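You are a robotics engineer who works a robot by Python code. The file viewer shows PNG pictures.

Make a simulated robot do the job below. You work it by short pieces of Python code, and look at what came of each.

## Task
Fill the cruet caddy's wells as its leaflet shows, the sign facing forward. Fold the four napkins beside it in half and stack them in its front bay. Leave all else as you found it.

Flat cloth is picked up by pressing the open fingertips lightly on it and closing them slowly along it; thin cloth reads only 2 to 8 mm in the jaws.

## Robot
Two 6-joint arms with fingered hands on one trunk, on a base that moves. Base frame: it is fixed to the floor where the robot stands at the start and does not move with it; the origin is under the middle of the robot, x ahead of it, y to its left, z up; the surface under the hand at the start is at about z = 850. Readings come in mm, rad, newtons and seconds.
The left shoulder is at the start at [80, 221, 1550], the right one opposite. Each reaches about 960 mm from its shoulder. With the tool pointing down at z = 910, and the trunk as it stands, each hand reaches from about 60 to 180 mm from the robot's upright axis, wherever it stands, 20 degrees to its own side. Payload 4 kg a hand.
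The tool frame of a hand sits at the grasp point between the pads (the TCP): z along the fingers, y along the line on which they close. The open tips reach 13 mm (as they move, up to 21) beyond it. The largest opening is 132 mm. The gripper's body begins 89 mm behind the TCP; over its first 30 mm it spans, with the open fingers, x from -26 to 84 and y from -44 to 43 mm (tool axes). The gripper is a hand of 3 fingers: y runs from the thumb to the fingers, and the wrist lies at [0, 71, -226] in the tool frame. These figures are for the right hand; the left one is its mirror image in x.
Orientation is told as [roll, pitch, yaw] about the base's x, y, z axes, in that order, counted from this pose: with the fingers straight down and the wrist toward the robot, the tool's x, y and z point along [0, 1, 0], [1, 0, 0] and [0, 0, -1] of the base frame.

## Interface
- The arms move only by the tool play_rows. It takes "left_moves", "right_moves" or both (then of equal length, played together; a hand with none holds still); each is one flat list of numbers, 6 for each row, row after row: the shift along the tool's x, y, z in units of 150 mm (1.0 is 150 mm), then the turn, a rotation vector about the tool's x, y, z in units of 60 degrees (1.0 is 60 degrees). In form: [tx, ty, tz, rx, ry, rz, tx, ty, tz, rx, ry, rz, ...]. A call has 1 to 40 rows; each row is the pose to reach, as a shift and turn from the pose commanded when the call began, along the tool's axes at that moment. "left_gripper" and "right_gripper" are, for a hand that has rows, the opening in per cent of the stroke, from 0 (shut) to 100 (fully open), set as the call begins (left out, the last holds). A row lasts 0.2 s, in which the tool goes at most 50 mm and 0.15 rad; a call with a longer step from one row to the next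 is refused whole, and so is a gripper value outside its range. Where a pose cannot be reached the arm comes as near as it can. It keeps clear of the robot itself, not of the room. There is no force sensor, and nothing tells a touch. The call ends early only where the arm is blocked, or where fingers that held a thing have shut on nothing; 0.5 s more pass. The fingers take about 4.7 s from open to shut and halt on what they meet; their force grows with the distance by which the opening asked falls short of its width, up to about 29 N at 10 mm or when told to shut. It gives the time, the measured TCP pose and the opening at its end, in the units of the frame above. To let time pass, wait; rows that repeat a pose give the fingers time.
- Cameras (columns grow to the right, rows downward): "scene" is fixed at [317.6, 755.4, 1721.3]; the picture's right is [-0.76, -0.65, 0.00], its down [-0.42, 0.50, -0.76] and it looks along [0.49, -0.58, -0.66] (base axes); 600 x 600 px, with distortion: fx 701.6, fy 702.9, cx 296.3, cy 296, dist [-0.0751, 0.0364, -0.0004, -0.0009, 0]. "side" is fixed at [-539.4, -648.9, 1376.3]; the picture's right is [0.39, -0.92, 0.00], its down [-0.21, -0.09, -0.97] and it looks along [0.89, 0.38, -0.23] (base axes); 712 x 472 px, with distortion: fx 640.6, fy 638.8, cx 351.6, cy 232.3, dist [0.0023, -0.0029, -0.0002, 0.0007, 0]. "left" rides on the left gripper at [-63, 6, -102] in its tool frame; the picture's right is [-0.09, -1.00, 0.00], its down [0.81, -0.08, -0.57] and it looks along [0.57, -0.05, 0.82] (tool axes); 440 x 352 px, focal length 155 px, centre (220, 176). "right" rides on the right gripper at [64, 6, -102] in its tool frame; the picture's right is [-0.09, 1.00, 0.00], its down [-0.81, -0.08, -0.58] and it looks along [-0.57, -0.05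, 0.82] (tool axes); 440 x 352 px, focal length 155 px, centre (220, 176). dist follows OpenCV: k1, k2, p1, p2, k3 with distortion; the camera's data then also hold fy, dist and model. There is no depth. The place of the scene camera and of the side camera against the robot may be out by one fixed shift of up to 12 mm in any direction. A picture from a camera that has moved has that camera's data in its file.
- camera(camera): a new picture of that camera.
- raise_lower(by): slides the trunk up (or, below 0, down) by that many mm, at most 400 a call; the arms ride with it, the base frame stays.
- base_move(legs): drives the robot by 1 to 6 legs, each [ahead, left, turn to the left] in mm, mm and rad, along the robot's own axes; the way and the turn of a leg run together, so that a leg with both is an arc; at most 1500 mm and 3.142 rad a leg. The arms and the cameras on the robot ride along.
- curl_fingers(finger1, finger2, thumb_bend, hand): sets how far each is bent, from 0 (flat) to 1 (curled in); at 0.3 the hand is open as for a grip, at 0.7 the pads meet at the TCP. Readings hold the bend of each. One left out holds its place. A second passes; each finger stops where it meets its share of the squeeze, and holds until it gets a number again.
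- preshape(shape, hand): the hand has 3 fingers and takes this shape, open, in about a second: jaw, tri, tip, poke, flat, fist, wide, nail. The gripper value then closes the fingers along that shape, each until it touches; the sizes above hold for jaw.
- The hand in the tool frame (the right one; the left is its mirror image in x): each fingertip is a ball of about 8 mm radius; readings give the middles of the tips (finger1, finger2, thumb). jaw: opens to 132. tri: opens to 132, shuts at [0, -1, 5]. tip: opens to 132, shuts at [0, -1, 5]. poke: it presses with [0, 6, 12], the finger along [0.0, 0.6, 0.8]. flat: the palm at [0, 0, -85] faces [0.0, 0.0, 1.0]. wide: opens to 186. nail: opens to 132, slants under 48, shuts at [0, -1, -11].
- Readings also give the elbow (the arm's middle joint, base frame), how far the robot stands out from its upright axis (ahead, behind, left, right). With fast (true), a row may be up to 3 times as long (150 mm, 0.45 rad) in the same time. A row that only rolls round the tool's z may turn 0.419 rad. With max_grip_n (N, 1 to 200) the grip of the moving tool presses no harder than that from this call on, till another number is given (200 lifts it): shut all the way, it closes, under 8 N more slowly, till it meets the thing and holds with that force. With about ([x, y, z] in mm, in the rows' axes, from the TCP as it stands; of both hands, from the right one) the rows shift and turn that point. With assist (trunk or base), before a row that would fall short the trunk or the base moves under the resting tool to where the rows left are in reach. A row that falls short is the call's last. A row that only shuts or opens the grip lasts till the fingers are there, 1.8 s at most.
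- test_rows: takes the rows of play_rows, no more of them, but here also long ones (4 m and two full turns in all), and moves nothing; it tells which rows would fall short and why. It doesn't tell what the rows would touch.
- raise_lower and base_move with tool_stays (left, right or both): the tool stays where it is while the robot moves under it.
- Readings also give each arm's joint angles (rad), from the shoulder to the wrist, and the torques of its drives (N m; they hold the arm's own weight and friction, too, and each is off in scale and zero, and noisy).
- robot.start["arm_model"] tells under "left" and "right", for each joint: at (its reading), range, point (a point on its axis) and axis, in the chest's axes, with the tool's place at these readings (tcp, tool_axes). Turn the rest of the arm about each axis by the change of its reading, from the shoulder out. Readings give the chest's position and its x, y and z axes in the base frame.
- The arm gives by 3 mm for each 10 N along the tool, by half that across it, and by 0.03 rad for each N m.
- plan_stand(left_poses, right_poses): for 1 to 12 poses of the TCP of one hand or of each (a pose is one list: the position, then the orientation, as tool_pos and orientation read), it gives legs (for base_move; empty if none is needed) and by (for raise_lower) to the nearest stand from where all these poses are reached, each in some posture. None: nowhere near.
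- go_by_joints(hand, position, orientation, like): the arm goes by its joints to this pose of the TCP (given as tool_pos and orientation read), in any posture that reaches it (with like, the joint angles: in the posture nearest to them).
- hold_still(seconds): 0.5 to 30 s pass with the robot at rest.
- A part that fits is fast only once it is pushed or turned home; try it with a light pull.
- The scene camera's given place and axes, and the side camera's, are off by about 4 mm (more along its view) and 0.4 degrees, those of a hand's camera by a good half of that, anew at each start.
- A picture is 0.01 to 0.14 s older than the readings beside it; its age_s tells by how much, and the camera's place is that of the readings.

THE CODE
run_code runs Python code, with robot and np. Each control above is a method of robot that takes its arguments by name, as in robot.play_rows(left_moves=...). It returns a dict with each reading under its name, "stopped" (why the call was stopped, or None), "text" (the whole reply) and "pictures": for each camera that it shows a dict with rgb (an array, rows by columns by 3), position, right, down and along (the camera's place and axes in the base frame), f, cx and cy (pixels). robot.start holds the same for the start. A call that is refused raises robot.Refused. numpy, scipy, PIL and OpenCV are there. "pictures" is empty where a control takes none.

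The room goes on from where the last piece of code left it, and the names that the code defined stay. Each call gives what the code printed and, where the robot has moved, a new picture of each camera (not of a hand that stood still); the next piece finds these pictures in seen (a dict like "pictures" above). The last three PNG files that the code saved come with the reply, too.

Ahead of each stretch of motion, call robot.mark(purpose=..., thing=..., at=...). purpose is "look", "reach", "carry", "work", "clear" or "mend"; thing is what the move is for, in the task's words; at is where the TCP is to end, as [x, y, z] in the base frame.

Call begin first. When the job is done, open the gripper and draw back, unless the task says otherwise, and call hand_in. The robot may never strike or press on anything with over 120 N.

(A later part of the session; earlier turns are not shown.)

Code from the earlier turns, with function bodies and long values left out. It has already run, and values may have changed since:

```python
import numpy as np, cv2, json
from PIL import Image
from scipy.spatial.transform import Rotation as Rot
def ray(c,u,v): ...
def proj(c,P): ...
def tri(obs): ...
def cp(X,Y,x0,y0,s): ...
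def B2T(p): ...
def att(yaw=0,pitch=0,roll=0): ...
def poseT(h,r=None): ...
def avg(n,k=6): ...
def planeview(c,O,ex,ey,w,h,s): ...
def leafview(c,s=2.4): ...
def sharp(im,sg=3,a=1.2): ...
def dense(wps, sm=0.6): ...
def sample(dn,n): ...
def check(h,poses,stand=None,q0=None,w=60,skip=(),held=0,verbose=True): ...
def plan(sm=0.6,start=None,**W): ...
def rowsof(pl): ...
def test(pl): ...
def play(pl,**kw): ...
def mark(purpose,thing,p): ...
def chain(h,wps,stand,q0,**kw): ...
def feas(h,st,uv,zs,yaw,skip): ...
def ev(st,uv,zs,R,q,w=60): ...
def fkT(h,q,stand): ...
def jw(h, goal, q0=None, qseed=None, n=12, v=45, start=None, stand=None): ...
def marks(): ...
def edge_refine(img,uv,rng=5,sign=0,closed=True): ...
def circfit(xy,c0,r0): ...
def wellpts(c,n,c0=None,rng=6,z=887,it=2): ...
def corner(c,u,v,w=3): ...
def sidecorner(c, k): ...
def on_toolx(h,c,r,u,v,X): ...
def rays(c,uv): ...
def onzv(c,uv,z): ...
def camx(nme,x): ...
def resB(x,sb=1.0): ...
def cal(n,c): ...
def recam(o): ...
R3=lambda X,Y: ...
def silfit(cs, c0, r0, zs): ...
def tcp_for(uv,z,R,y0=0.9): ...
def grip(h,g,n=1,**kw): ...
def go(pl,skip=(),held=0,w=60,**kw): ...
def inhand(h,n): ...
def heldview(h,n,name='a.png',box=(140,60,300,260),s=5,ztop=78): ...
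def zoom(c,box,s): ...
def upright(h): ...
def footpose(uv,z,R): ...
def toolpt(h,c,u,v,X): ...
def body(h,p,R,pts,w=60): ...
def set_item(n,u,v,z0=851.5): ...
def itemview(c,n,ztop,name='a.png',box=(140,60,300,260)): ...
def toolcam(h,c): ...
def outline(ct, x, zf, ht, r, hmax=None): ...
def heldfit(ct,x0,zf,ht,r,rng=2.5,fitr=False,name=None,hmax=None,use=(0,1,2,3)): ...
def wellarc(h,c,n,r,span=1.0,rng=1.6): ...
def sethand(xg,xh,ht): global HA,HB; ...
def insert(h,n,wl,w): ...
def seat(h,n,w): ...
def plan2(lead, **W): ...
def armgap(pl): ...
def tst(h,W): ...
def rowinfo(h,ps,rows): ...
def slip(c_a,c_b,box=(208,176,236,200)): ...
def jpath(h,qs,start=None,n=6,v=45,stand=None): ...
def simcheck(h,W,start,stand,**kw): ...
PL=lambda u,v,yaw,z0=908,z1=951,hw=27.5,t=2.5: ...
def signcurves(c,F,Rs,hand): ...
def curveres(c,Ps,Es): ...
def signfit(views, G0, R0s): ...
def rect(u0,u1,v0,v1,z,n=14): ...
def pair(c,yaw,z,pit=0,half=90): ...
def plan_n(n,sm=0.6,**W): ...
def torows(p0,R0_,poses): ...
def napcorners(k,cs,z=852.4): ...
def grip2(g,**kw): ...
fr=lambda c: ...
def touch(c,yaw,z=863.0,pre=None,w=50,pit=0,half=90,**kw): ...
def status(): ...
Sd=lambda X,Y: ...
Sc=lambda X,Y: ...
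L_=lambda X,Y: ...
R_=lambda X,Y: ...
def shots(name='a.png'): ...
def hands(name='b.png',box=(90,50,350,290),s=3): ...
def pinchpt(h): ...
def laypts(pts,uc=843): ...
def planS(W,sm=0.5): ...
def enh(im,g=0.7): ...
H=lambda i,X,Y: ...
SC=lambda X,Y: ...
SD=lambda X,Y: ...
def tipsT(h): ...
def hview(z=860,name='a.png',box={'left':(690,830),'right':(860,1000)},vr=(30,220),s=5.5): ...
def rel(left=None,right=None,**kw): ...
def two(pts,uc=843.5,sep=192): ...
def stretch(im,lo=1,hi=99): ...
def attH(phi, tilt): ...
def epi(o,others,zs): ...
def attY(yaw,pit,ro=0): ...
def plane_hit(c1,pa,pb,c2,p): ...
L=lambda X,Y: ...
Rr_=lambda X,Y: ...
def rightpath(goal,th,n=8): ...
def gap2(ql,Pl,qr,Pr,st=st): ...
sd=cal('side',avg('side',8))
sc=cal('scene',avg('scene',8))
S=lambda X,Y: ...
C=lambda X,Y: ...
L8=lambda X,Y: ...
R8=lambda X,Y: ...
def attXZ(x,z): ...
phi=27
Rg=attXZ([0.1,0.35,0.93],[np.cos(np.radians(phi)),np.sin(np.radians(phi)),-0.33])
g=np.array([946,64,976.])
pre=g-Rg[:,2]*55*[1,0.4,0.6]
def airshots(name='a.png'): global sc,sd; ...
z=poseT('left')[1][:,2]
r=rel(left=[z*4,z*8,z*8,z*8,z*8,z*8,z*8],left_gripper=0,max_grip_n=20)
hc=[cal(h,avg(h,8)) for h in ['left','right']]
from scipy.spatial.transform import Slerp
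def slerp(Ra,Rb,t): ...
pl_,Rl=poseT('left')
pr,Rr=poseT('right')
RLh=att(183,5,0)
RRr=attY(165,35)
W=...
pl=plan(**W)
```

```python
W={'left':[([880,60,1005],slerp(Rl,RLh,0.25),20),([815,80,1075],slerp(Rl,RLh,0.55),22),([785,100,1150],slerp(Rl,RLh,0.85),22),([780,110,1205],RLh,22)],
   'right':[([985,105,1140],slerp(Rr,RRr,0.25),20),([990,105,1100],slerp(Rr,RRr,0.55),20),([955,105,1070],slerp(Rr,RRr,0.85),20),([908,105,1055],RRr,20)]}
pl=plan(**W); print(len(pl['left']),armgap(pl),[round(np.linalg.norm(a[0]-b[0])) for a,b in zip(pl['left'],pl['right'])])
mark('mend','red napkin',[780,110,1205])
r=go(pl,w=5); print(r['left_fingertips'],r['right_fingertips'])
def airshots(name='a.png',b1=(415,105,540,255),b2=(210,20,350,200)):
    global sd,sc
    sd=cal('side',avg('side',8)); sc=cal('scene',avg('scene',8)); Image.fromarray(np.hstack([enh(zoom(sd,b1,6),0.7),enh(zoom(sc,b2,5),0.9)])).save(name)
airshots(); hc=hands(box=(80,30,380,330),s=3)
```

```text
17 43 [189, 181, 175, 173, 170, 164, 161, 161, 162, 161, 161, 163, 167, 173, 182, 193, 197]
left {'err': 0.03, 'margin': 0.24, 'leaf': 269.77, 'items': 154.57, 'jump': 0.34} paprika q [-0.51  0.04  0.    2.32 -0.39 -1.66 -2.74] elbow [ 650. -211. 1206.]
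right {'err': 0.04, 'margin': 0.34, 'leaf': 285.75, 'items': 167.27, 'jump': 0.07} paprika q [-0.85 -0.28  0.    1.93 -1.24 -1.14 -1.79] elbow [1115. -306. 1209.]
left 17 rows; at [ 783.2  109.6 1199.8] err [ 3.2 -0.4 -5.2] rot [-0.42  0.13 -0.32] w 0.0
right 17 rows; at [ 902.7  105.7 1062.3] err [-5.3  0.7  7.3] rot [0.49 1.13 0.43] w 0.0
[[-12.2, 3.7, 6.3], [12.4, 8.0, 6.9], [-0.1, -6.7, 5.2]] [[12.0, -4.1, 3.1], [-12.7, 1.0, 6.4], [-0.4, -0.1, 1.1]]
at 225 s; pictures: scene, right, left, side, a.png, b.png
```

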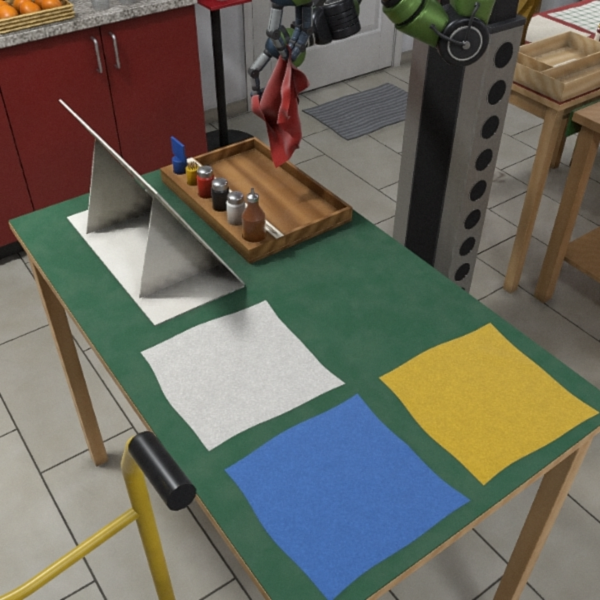

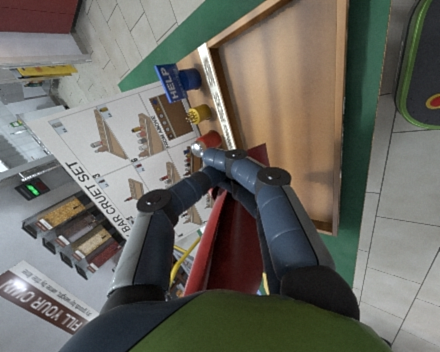

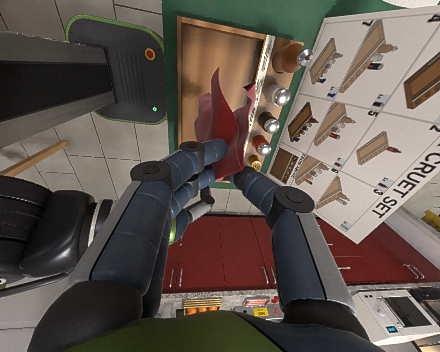

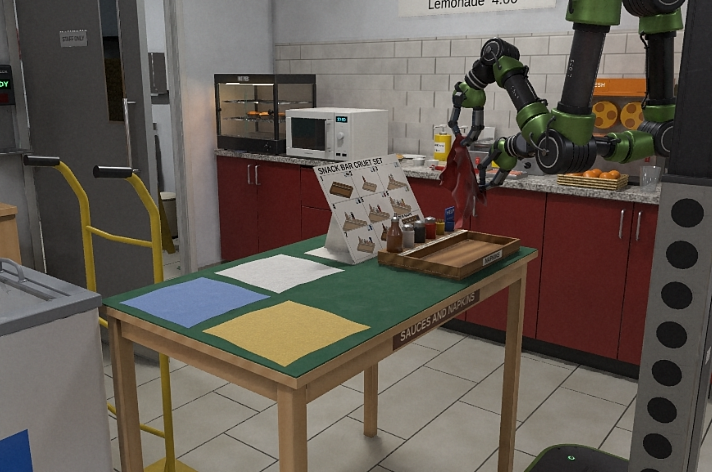

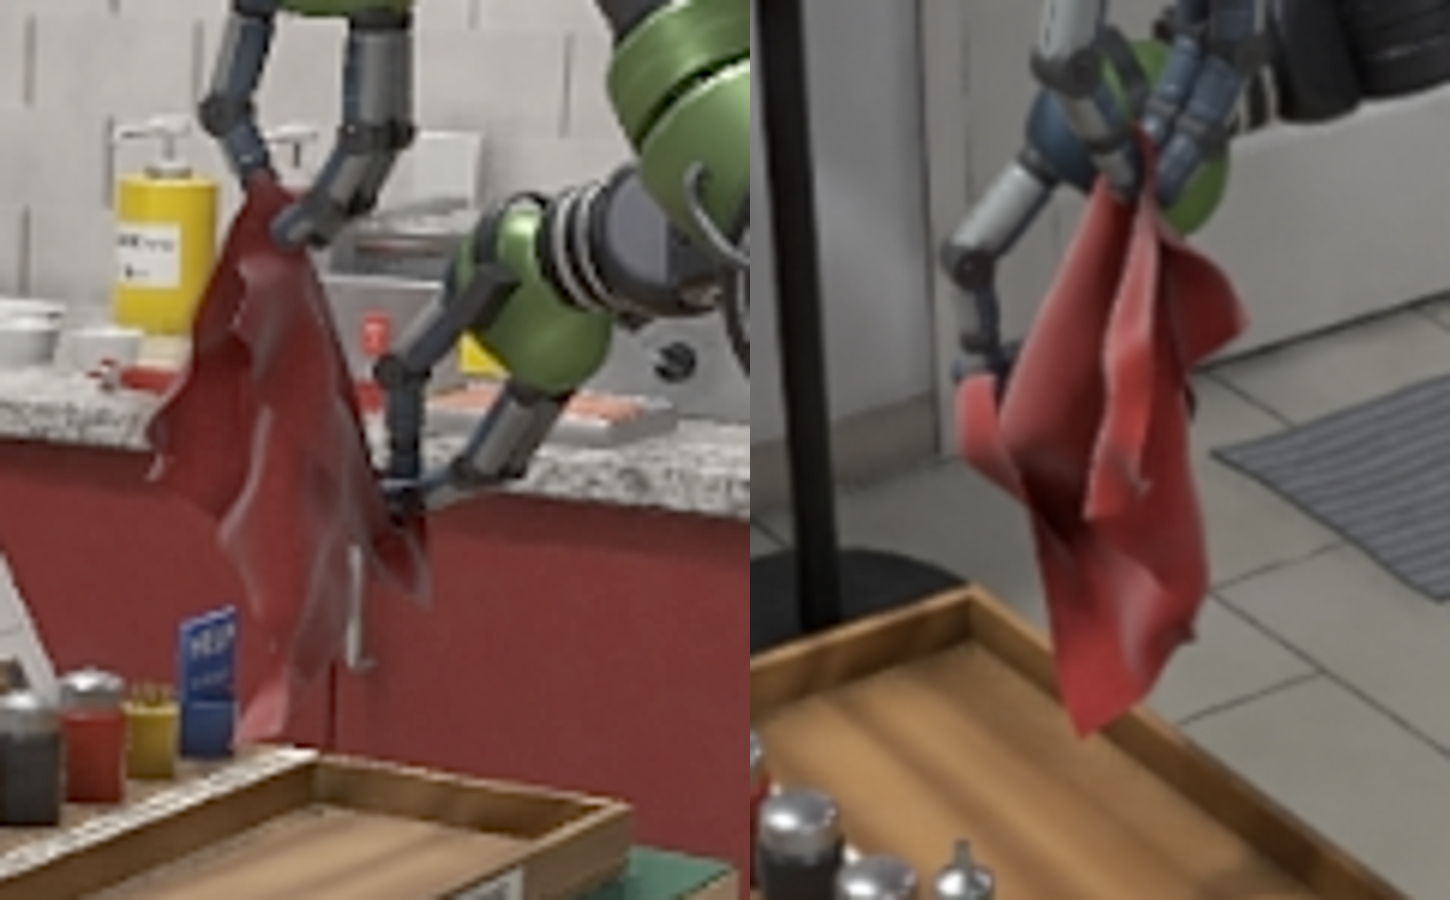

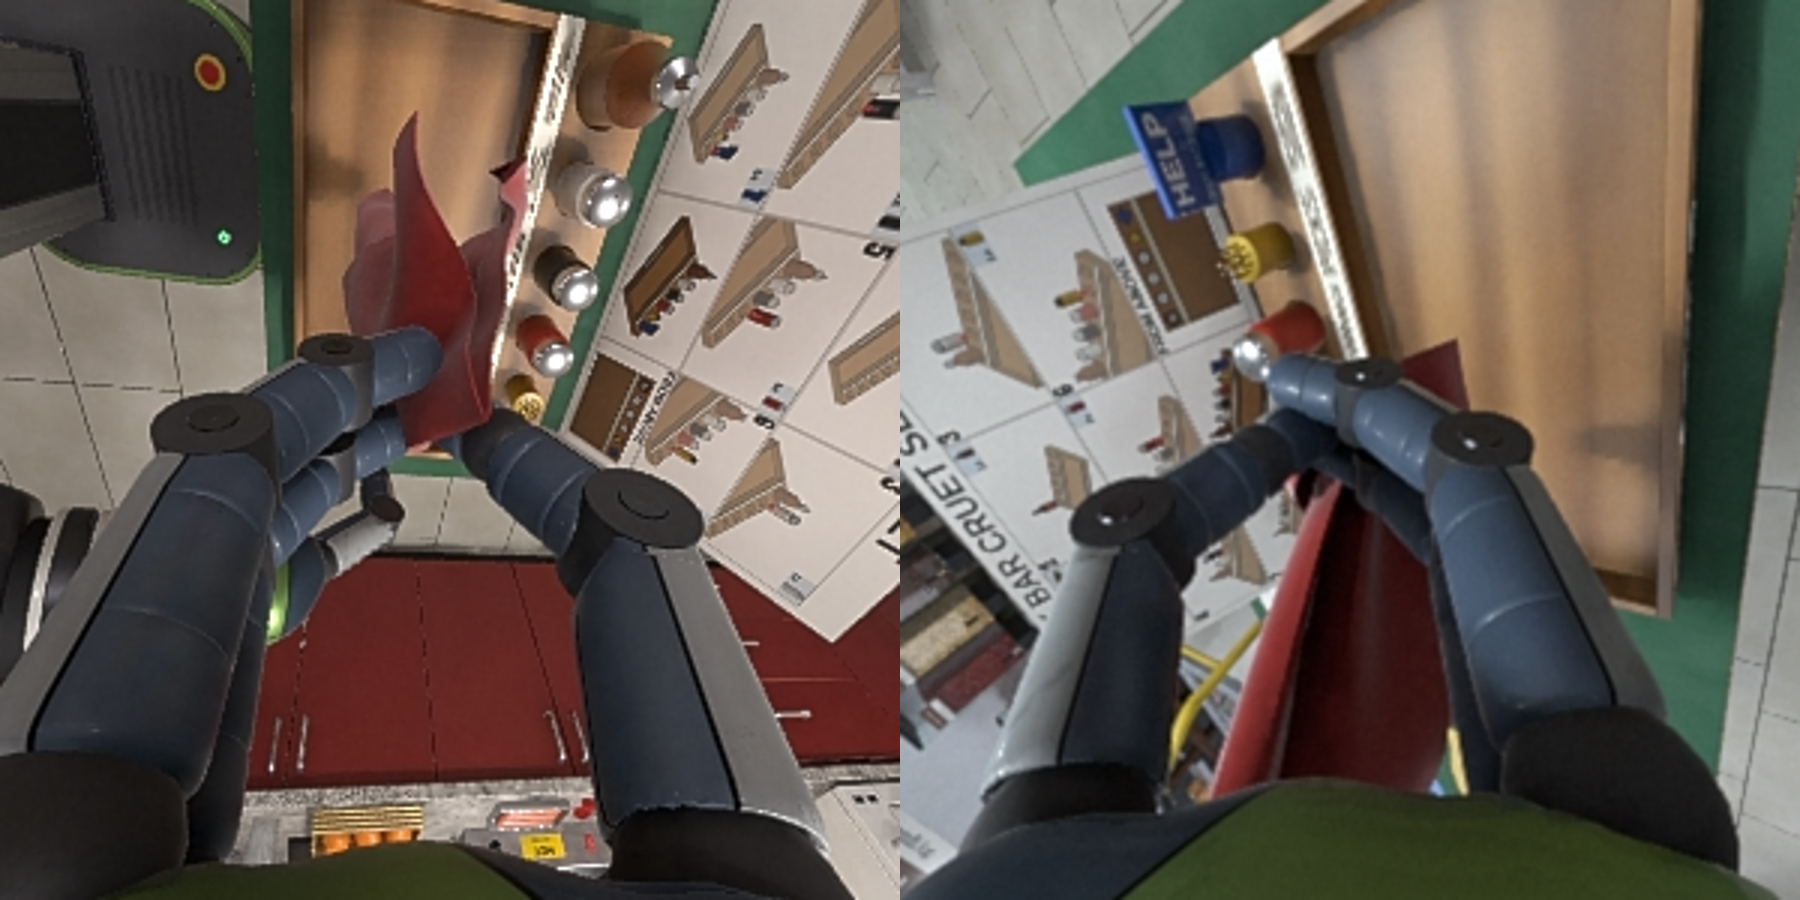

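```python
mark('mend','red napkin',[980,50,1080])
r=rel(right=[(-14,0,14),(-16,0,12),(-16,0,8),(-16,0,4),(-14,-4,2),(-8,-14,2),(10,-35,8),(40,-50,16),(70,-55,25)],right_gripper=30)
print(poseT('left')[0])
airshots(); hc=hands(box=(80,30,380,330),s=3)
```

```text
right [ 978.3   49.6 1082.1] w 40.5 tips [[11.3, 27.2, 5.5], [-12.1, 28.1, 5.4], [-0.2, -28.9, 4.2]] tq [-0.8  0.3 -0.8  7.8 -0.9  0.2  0. ]
[ 781.43  110.53 1205.2 ]
at 237 s; pictures: scene, right, left, side, a.png, b.png
```

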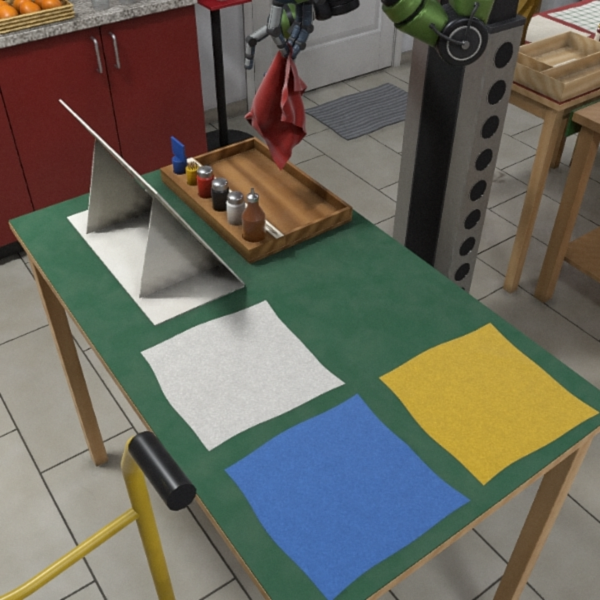

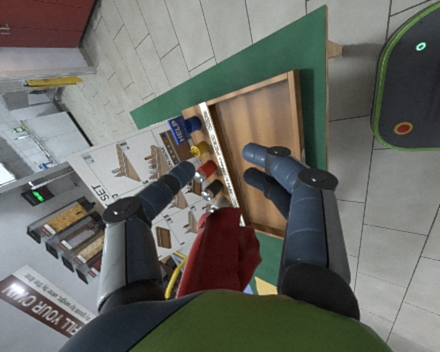

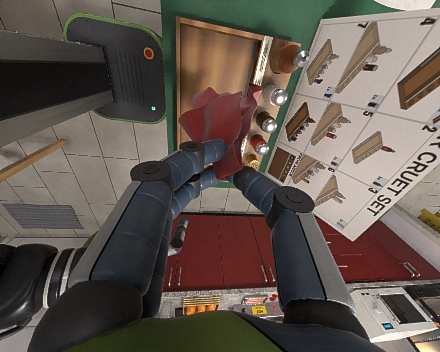

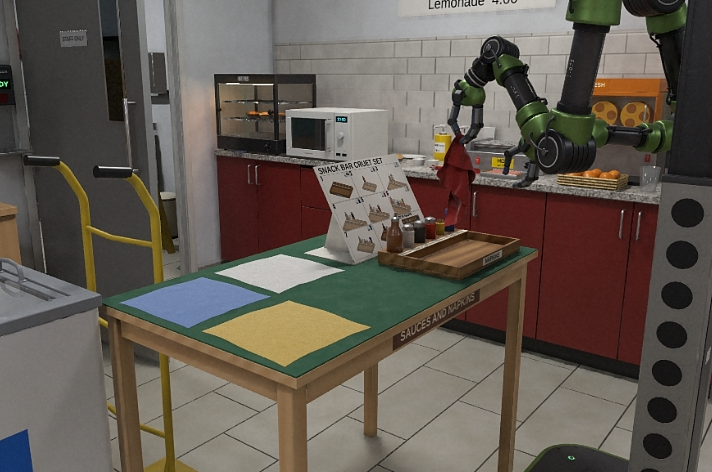

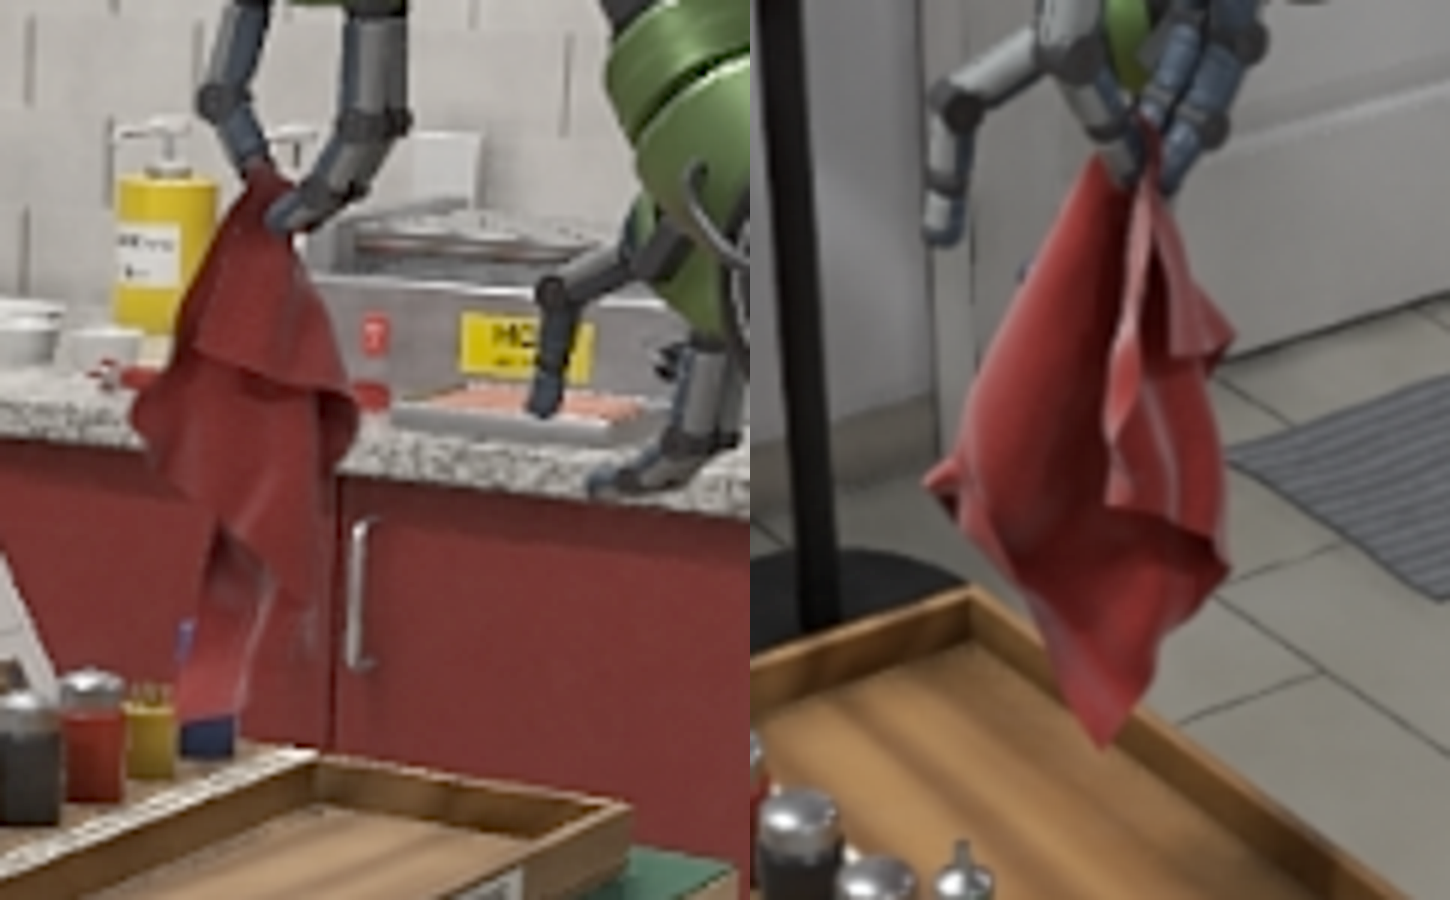

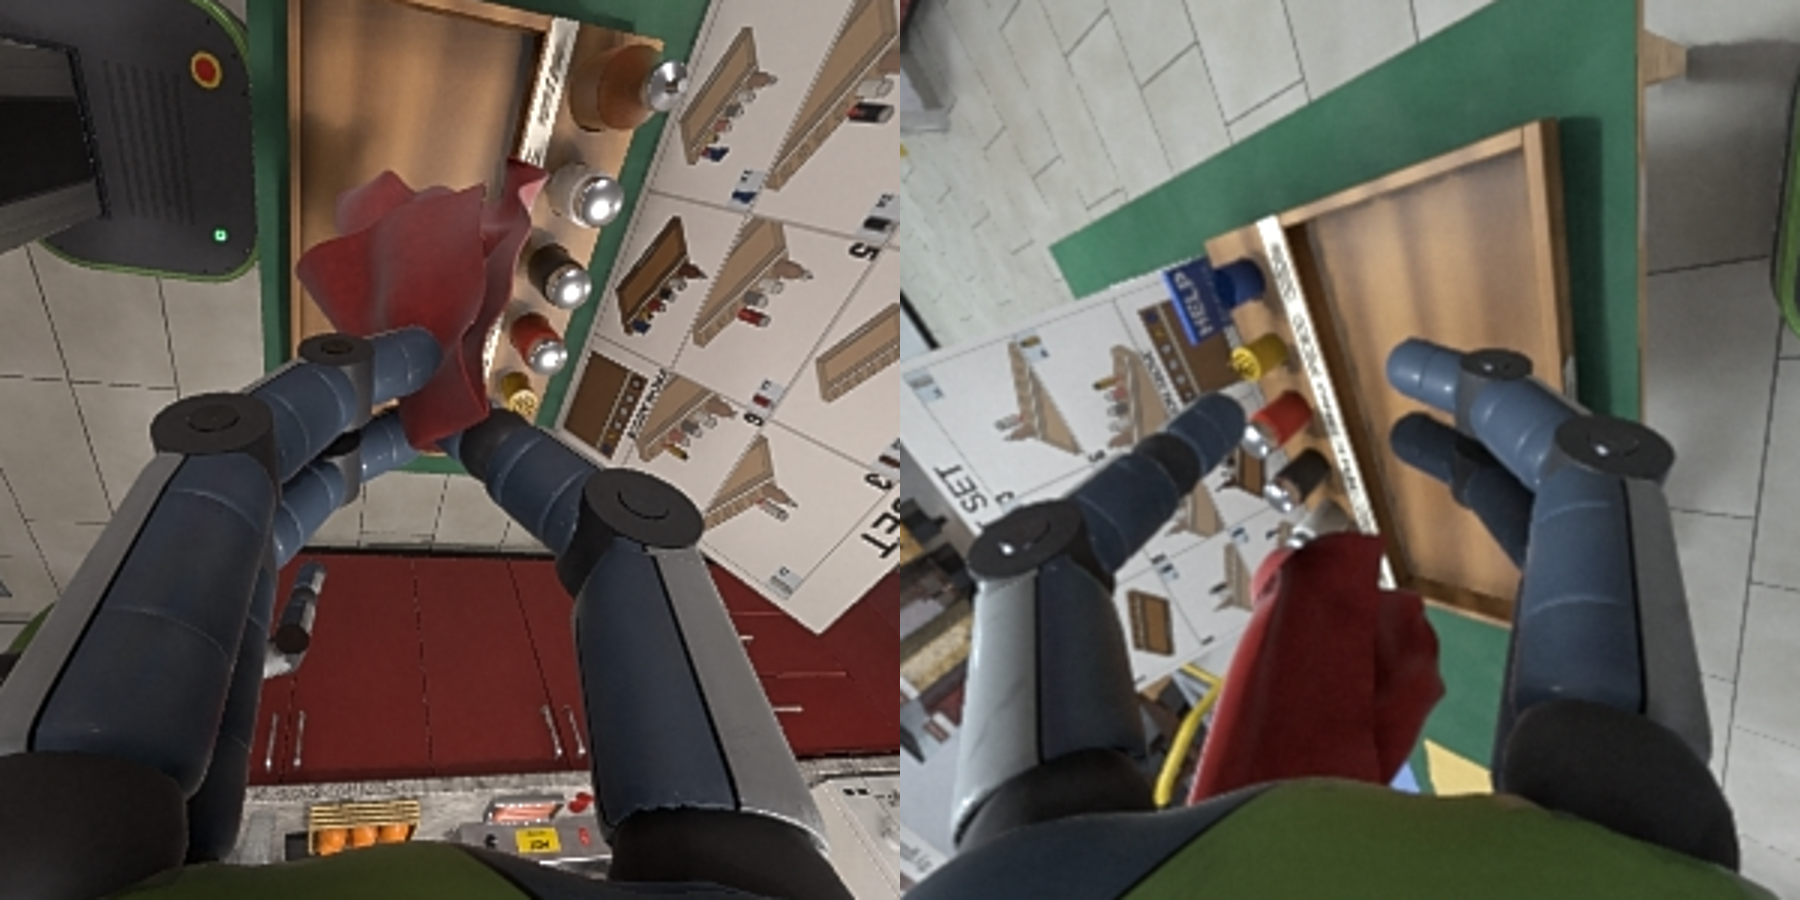

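```python
sd=cal('side',avg('side',14)); sc=cal('scene',avg('scene',14)); hc=[cal(h,avg(h,10)) for h in ['left','right']]
Image.fromarray(np.hstack([enh(zoom(sd,(430,130,490,235),10),0.6),enh(zoom(sc,(238,45,313,176),8),0.8)[:1050] if False else np.pad(enh(zoom(sc,(238,45,313,176),8),0.8),((0,2),(0,0),(0,0)))])).save('a.png')
Image.fromarray(np.hstack([enh(zoom(hc[0],(172,75,272,185),8),0.65),enh(zoom(hc[1],(170,195,270,305),8),0.5)])).save('b.png')
```

```text
at 240 s; pictures: a.png, b.png
```

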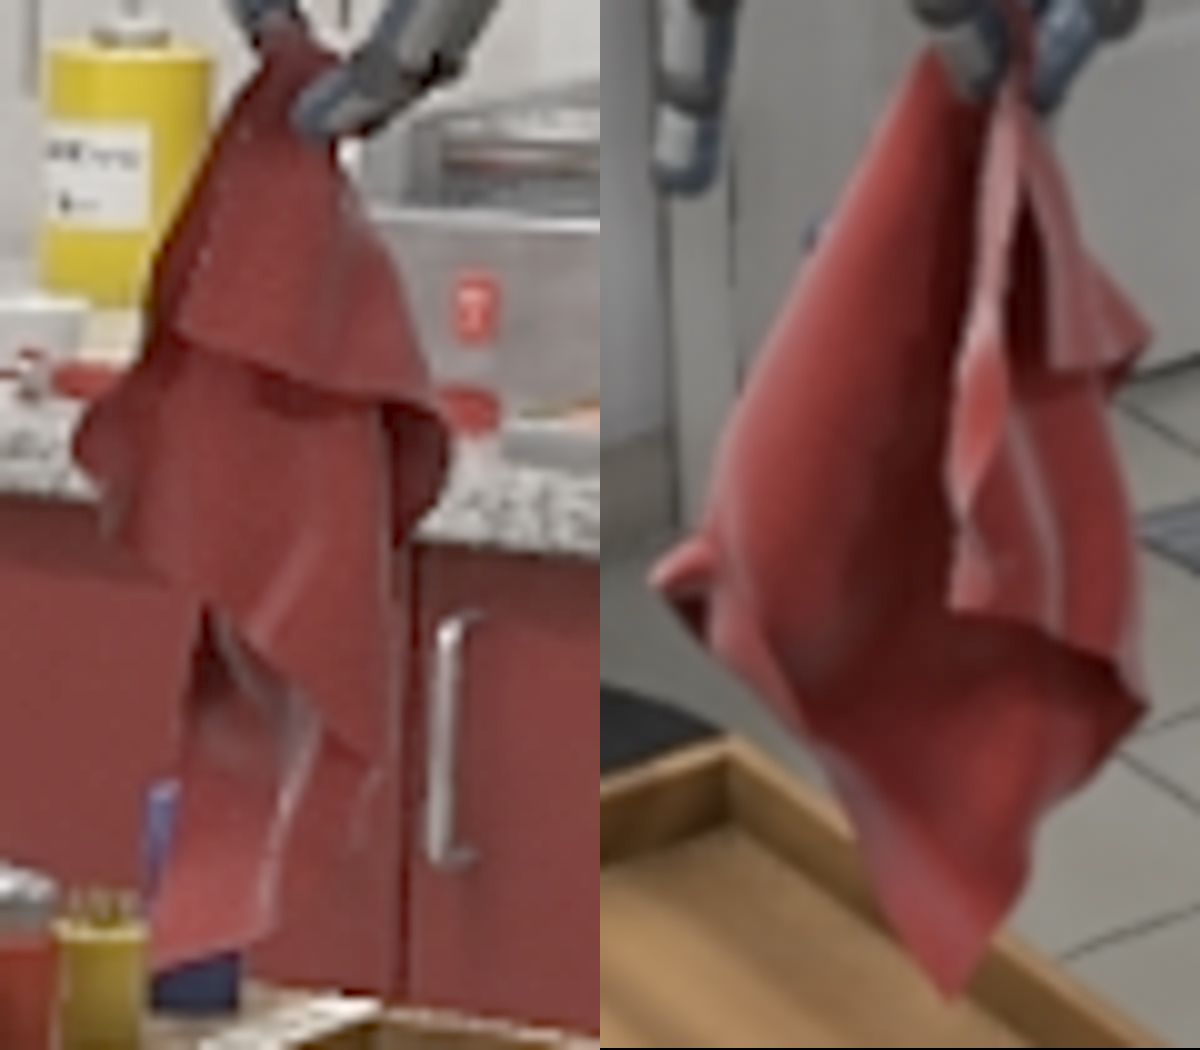

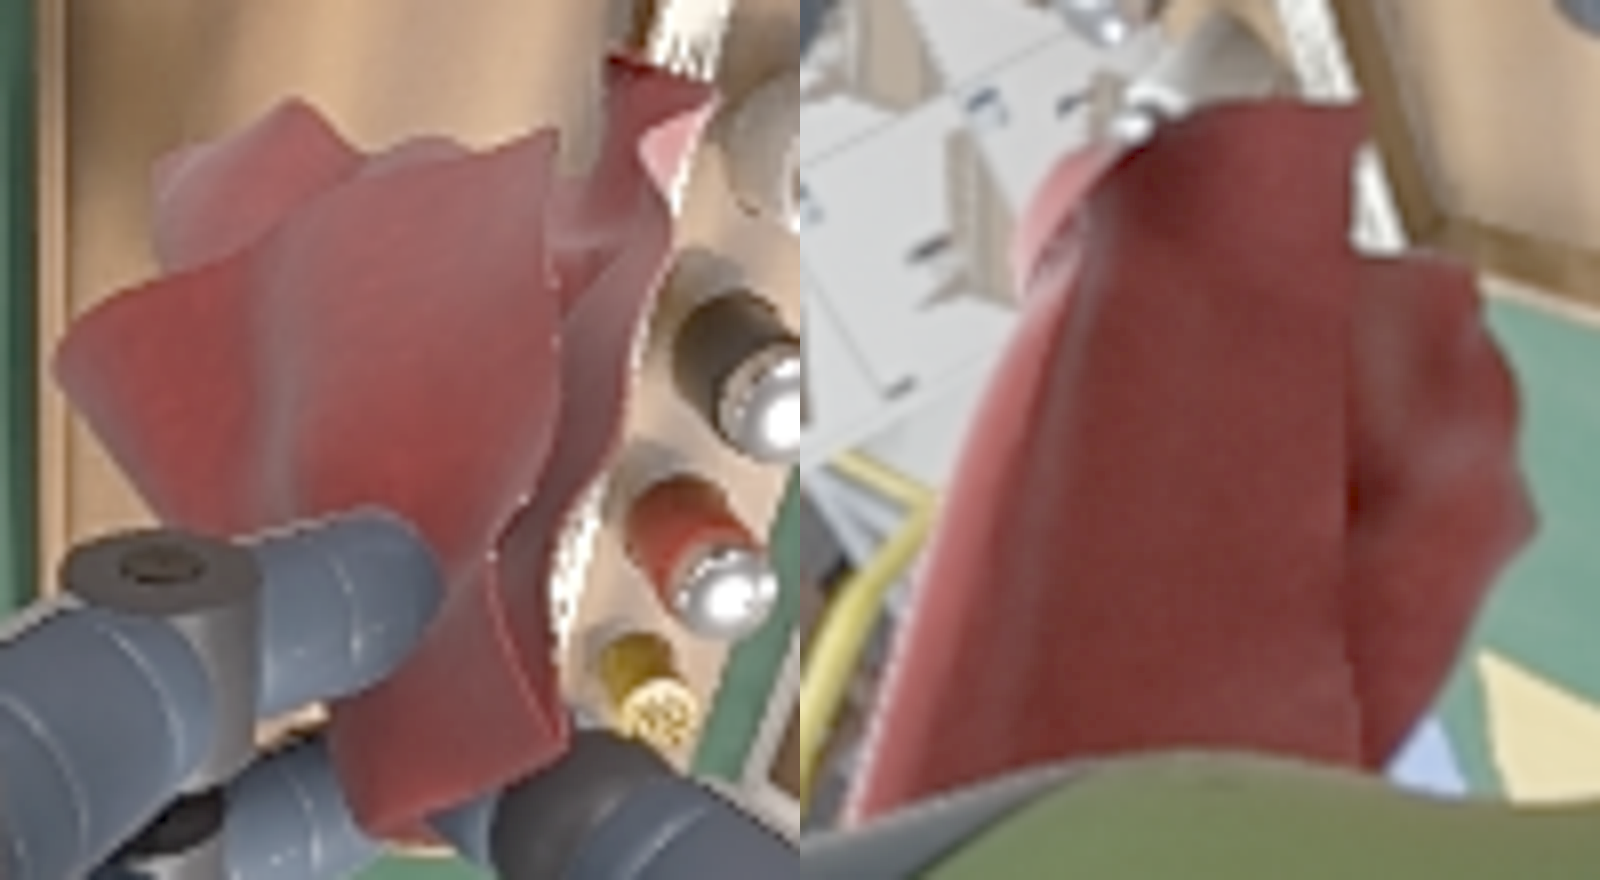

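```python
S=lambda X,Y:(sd,*cp(X,Y,430,130,10)); C=lambda X,Y:(sc,*cp(X-600,Y,238,45,8)); L8=lambda X,Y:(hc[0],*cp(X,Y,172,75,8)); R8=lambda X,Y:(hc[1],*cp(X-800,Y,170,195,8))
for nm,o in [('lowest',[C(950,1000),S(135,975)]),('low e',[C(1030,880),S(265,935)]),('low e2',[C(1040,810),S(285,810)]),('P',[C(1050,372),S(178,330),L8(555,130)]),('Q',[C(950,610),S(105,540),L8(612,58)]),('bulge',[C(1148,705),L8(297,97)])]:
    P,res=tri(o); print(nm,B2T(P).round(1),res)
OS=(sd,430,130,10); OC=(sc,238,45,8); OL=(hc[0],172,75,8); OR=(hc[1],170,195,8)
def epi2(o,others,ts):
    oo,d=ray(*o)
    for t in ts:
        q=oo+d*t; print('  ',t,B2T(q).round(1),[((proj(cc,q)[0]-[x0,y0]+0.5)*s).round().tolist() for cc,x0,y0,s in others])
print('wing corner -> side, scene, left'); epi2(R8(1368,100),[OS,OC,OL],range(220,340,15))
print('wing left end'); epi2(R8(1130,150),[OS,OC,OL],range(250,340,15))
q=tri([C(950,1000),S(135,975)])[0]; print('lowest in right cam',((proj(hc[1],q)[0]-[170,195]+0.5)*8).round()+[800,0])
```

```text
lowest [756.8 145.5 962.1] [2.7, 2.7]
low e [769.2 111.5 977.9] [4.7, 4.7]
low e2 [ 767.   109.6 1007.1] [2.7, 2.7]
P [ 735.1  129.2 1142.1] [0.9, 0.8, 0.3]
Q [ 734.8  151.6 1084.5] [6.1, 2.5, 5.6]
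bulge [ 742.7   99.2 1041.8] [4.7, 4.7]
wing corner -> side, scene, left
   220 [ 892.2   80.3 1034. ] [[590.0, 668.0], [261.0, 496.0], [149.0, 737.0]]
   235 [ 883.    88.  1025.1] [[549.0, 701.0], [258.0, 547.0], [183.0, 690.0]]
   250 [ 873.7   95.7 1016.1] [[507.0, 733.0], [254.0, 597.0], [216.0, 644.0]]
   265 [ 864.4  103.4 1007.2] [[466.0, 766.0], [250.0, 648.0], [249.0, 599.0]]
   280 [855.2 111.2 998.3] [[425.0, 798.0], [246.0, 700.0], [281.0, 555.0]]
   295 [845.9 118.9 989.4] [[384.0, 831.0], [242.0, 751.0], [313.0, 512.0]]
   310 [836.6 126.6 980.4] [[343.0, 863.0], [238.0, 803.0], [344.0, 469.0]]
   325 [827.4 134.3 971.5] [[301.0, 896.0], [234.0, 855.0], [374.0, 427.0]]
wing left end
   250 [ 879.6  130.8 1048. ] [[411.0, 607.0], [128.0, 514.0], [356.0, 739.0]]
   265 [ 870.7  140.6 1041. ] [[364.0, 631.0], [116.0, 561.0], [398.0, 696.0]]
   280 [ 861.7  150.4 1034. ] [[318.0, 656.0], [104.0, 608.0], [439.0, 654.0]]
   295 [ 852.8  160.2 1027. ] [[271.0, 681.0], [92.0, 656.0], [480.0, 613.0]]
   310 [ 843.9  170.1 1020. ] [[225.0, 705.0], [79.0, 704.0], [520.0, 572.0]]
   325 [ 835.   179.9 1013. ] [[179.0, 730.0], [67.0, 752.0], [560.0, 532.0]]
lowest in right cam [1410.  260.]
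at 240 s; pictures: none, as the robot has not moved
```

```python
for phi in (90,100,110):
    Rg=attXZ([0,0,-1],[np.cos(np.radians(phi)),np.sin(np.radians(phi)),-0.25]); g=np.array([850,138,1016.]); pre=g-Rg[:,2]*85
    pl=plan(right=[(pre+[45,-20,15],slerp(poseT('right')[1],Rg,0.7),25),(pre,Rg,20),(g,Rg,15)]); print(phi,len(pl['right']),armgap(pl),pre.round()); check('right',pl['right'],w=28)
```

```text
90 23 69 [ 850.   56. 1037.]
right {'err': 0.03, 'margin': 0.12, 'leaf': 238.43, 'items': 113.66, 'jump': 0.15} pepper q [-1.02 -0.05  0.    1.33 -1.34 -1.66  0.15] elbow [1048. -250. 1203.]
100 22 108 [ 864.   57. 1037.]
right {'err': 0.04, 'margin': 0.33, 'leaf': 238.37, 'items': 114.63, 'jump': 0.15} paprika q [-0.98 -0.15  0.    1.43 -1.41 -1.46  0.11] elbow [1080. -271. 1203.]
110 22 124 [ 878.   61. 1037.]
right {'err': 0.03, 'margin': 0.39, 'leaf': 235.33, 'items': 111.86, 'jump': 0.15} paprika q [-0.9  -0.23  0.    1.51 -1.47 -1.21  0.09] elbow [1104. -292. 1206.]
at 240 s; pictures: none, as the robot has not moved
```

```python
phi=98
Rg=attXZ([0,0,-1],[np.cos(np.radians(phi)),np.sin(np.radians(phi)),-0.25]); g=np.array([850,138,1016.]); pre=g-Rg[:,2]*75
pl=plan(right=[(pre+[45,-20,15],slerp(poseT('right')[1],Rg,0.7),25),(pre,Rg,20)]); print(len(pl['right']),armgap(pl))
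mark('mend','red napkin',g)
r=go(pl,w=30,right_gripper=22)
airshots(); hc=hands(box=(100,40,340,300),s=3)
```

```text
17 100
right {'err': 0.0, 'margin': 0.3, 'leaf': 310.44, 'items': 186.35, 'jump': 0.15} paprika q [-1.2  -0.26  0.    1.59 -1.34 -1.7   0.11] elbow [1120. -283. 1207.]
right 17 rows; at [ 859.8   66.7 1033.7] err [-0.4  0.8 -0.5] rot [-0.02 -0.18  0.1 ] w 27.5
at 253 s; pictures: scene, right, side, a.png, b.png
```

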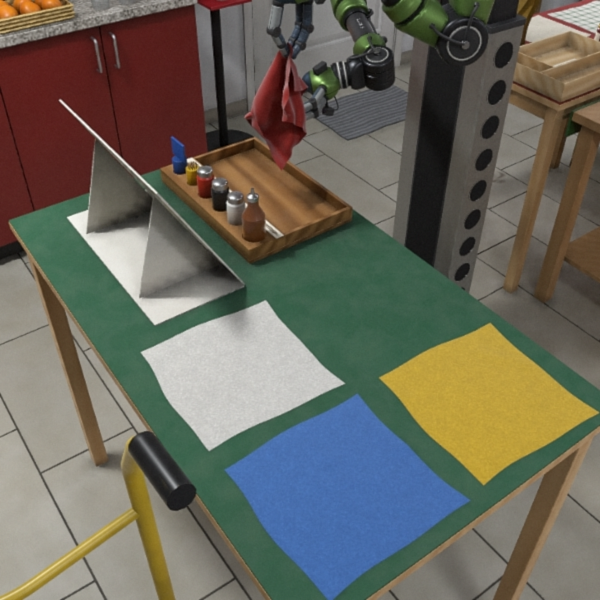

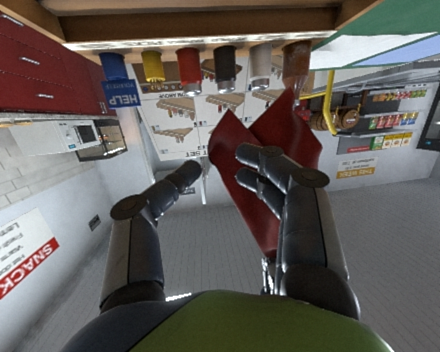

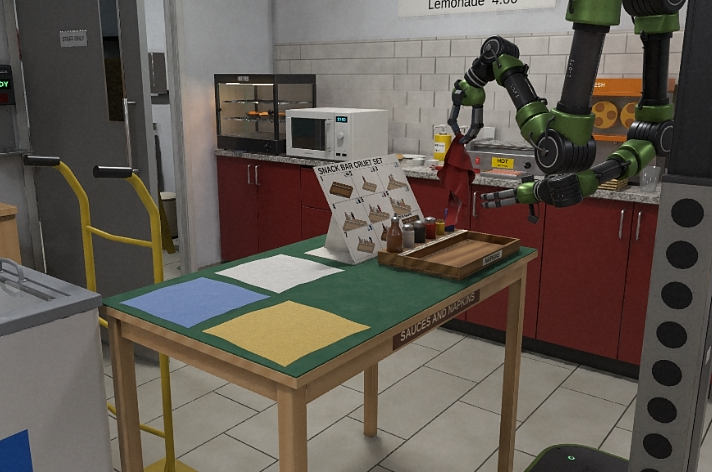

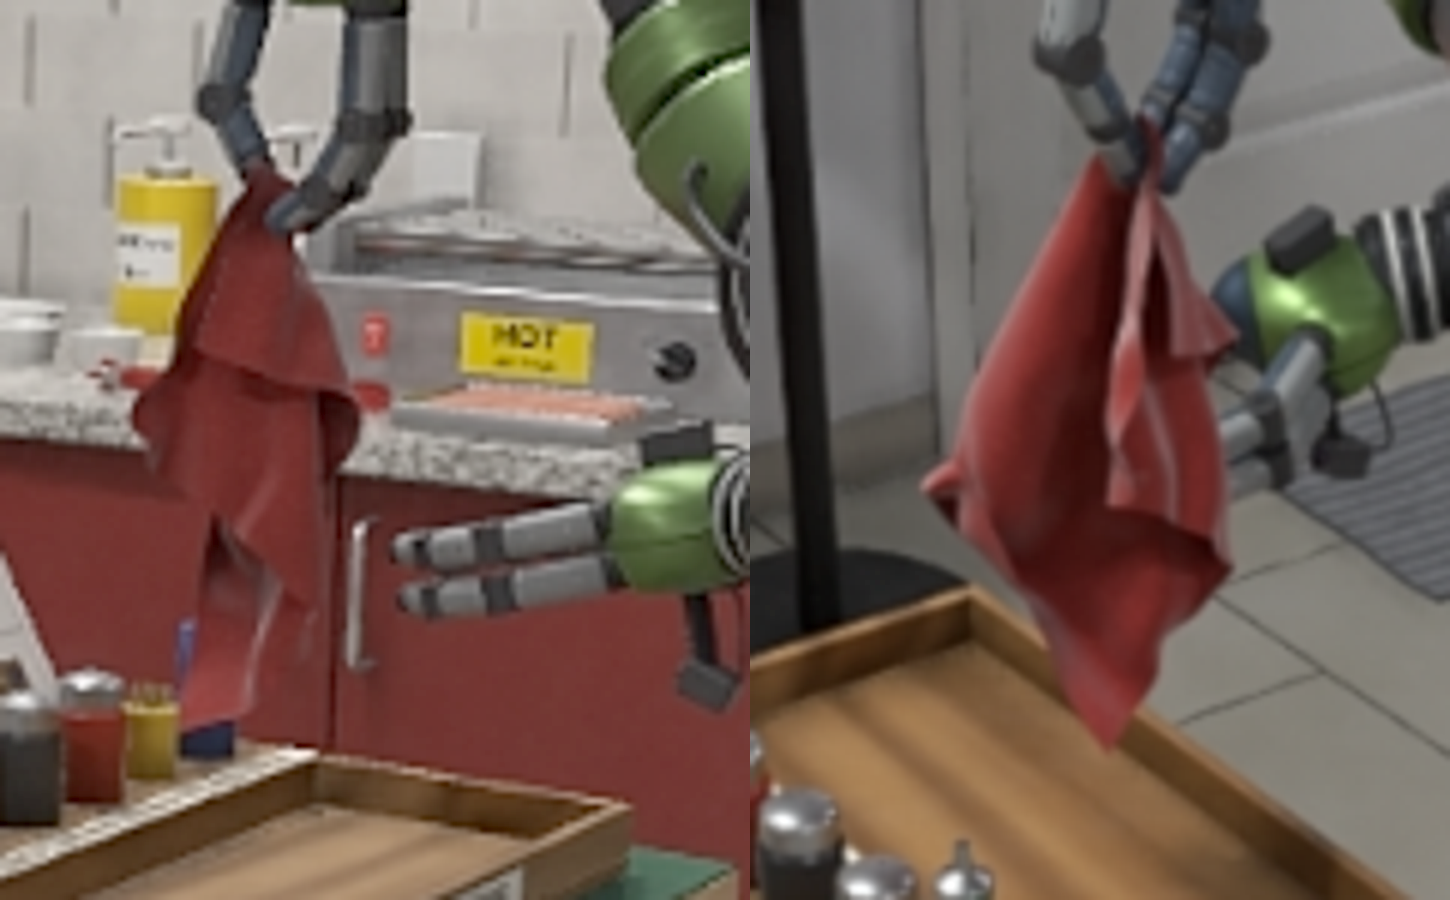

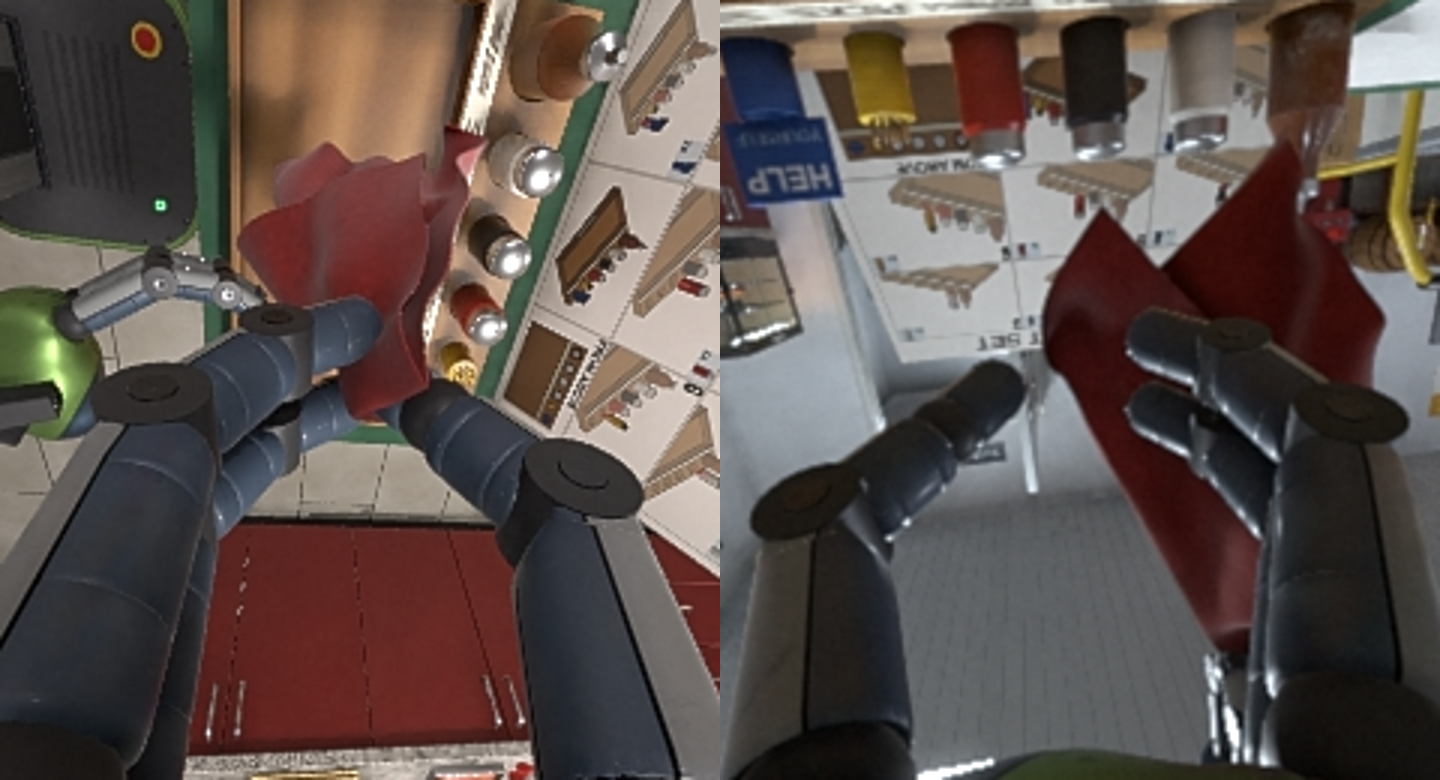

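```python
old=OR[0]; RO=lambda X,Y:(old,*cp(X-800,Y,170,195,8))
hn=cal('right',avg('right',12)); Image.fromarray(enh(zoom(hn,(195,80,335,200),9),0.45)).save('a.png')
RN=lambda X,Y:(hn,*cp(X-720,Y,100,40,3))
P,res=tri([RO(1368,100),RN(1104,207)]); print('W',B2T(P).round(1),res)
for X,Y in [(1135,237),(1165,267),(1200,312)]: print('free edge',plane_hit(old,RO(1365,110)[1:],RO(1348,500)[1:],hn,RN(X,Y)[1:]).round(1))
for a,b in [((1300,98),(1085,232)),((1230,98),(1070,255)),((1130,150),(1048,295)),((1030,290),(1045,345))]:
    P,res=tri([RO(*a),RN(*b)]); print('bottom edge',B2T(P).round(1),res)
P,res=tri([RN(1290,140),(sc,*cp(1108-750,750,210,20,5))]); print('lowest',B2T(P).round(1),res)
P,res=tri([RN(1165,267),(sc,*cp(1040-750,610,210,20,5))]); print('mid sheet edge',B2T(P).round(1),res)
```

```text
W [840.8 122.9 984.8] [0.3, 0.3]
free edge [830.3 121.1 995.9]
free edge [ 820.3  118.4 1007.2]
free edge [ 808.9  113.1 1024. ]
bottom edge [846.1 135.8 993. ] [0.4, 0.4]
bottom edge [ 851.1  149.1 1001.7] [0.9, 0.9]
bottom edge [ 857.7  160.6 1022.5] [6.6, 6.6]
bottom edge [ 856.5  163.2 1053.3] [15.4, 15.4]
lowest [758.9 145.5 964.9] [1.2, 1.2]
mid sheet edge [ 811.4  143.  1007.2] [2.6, 2.6]
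at 257 s; pictures: a.png
```

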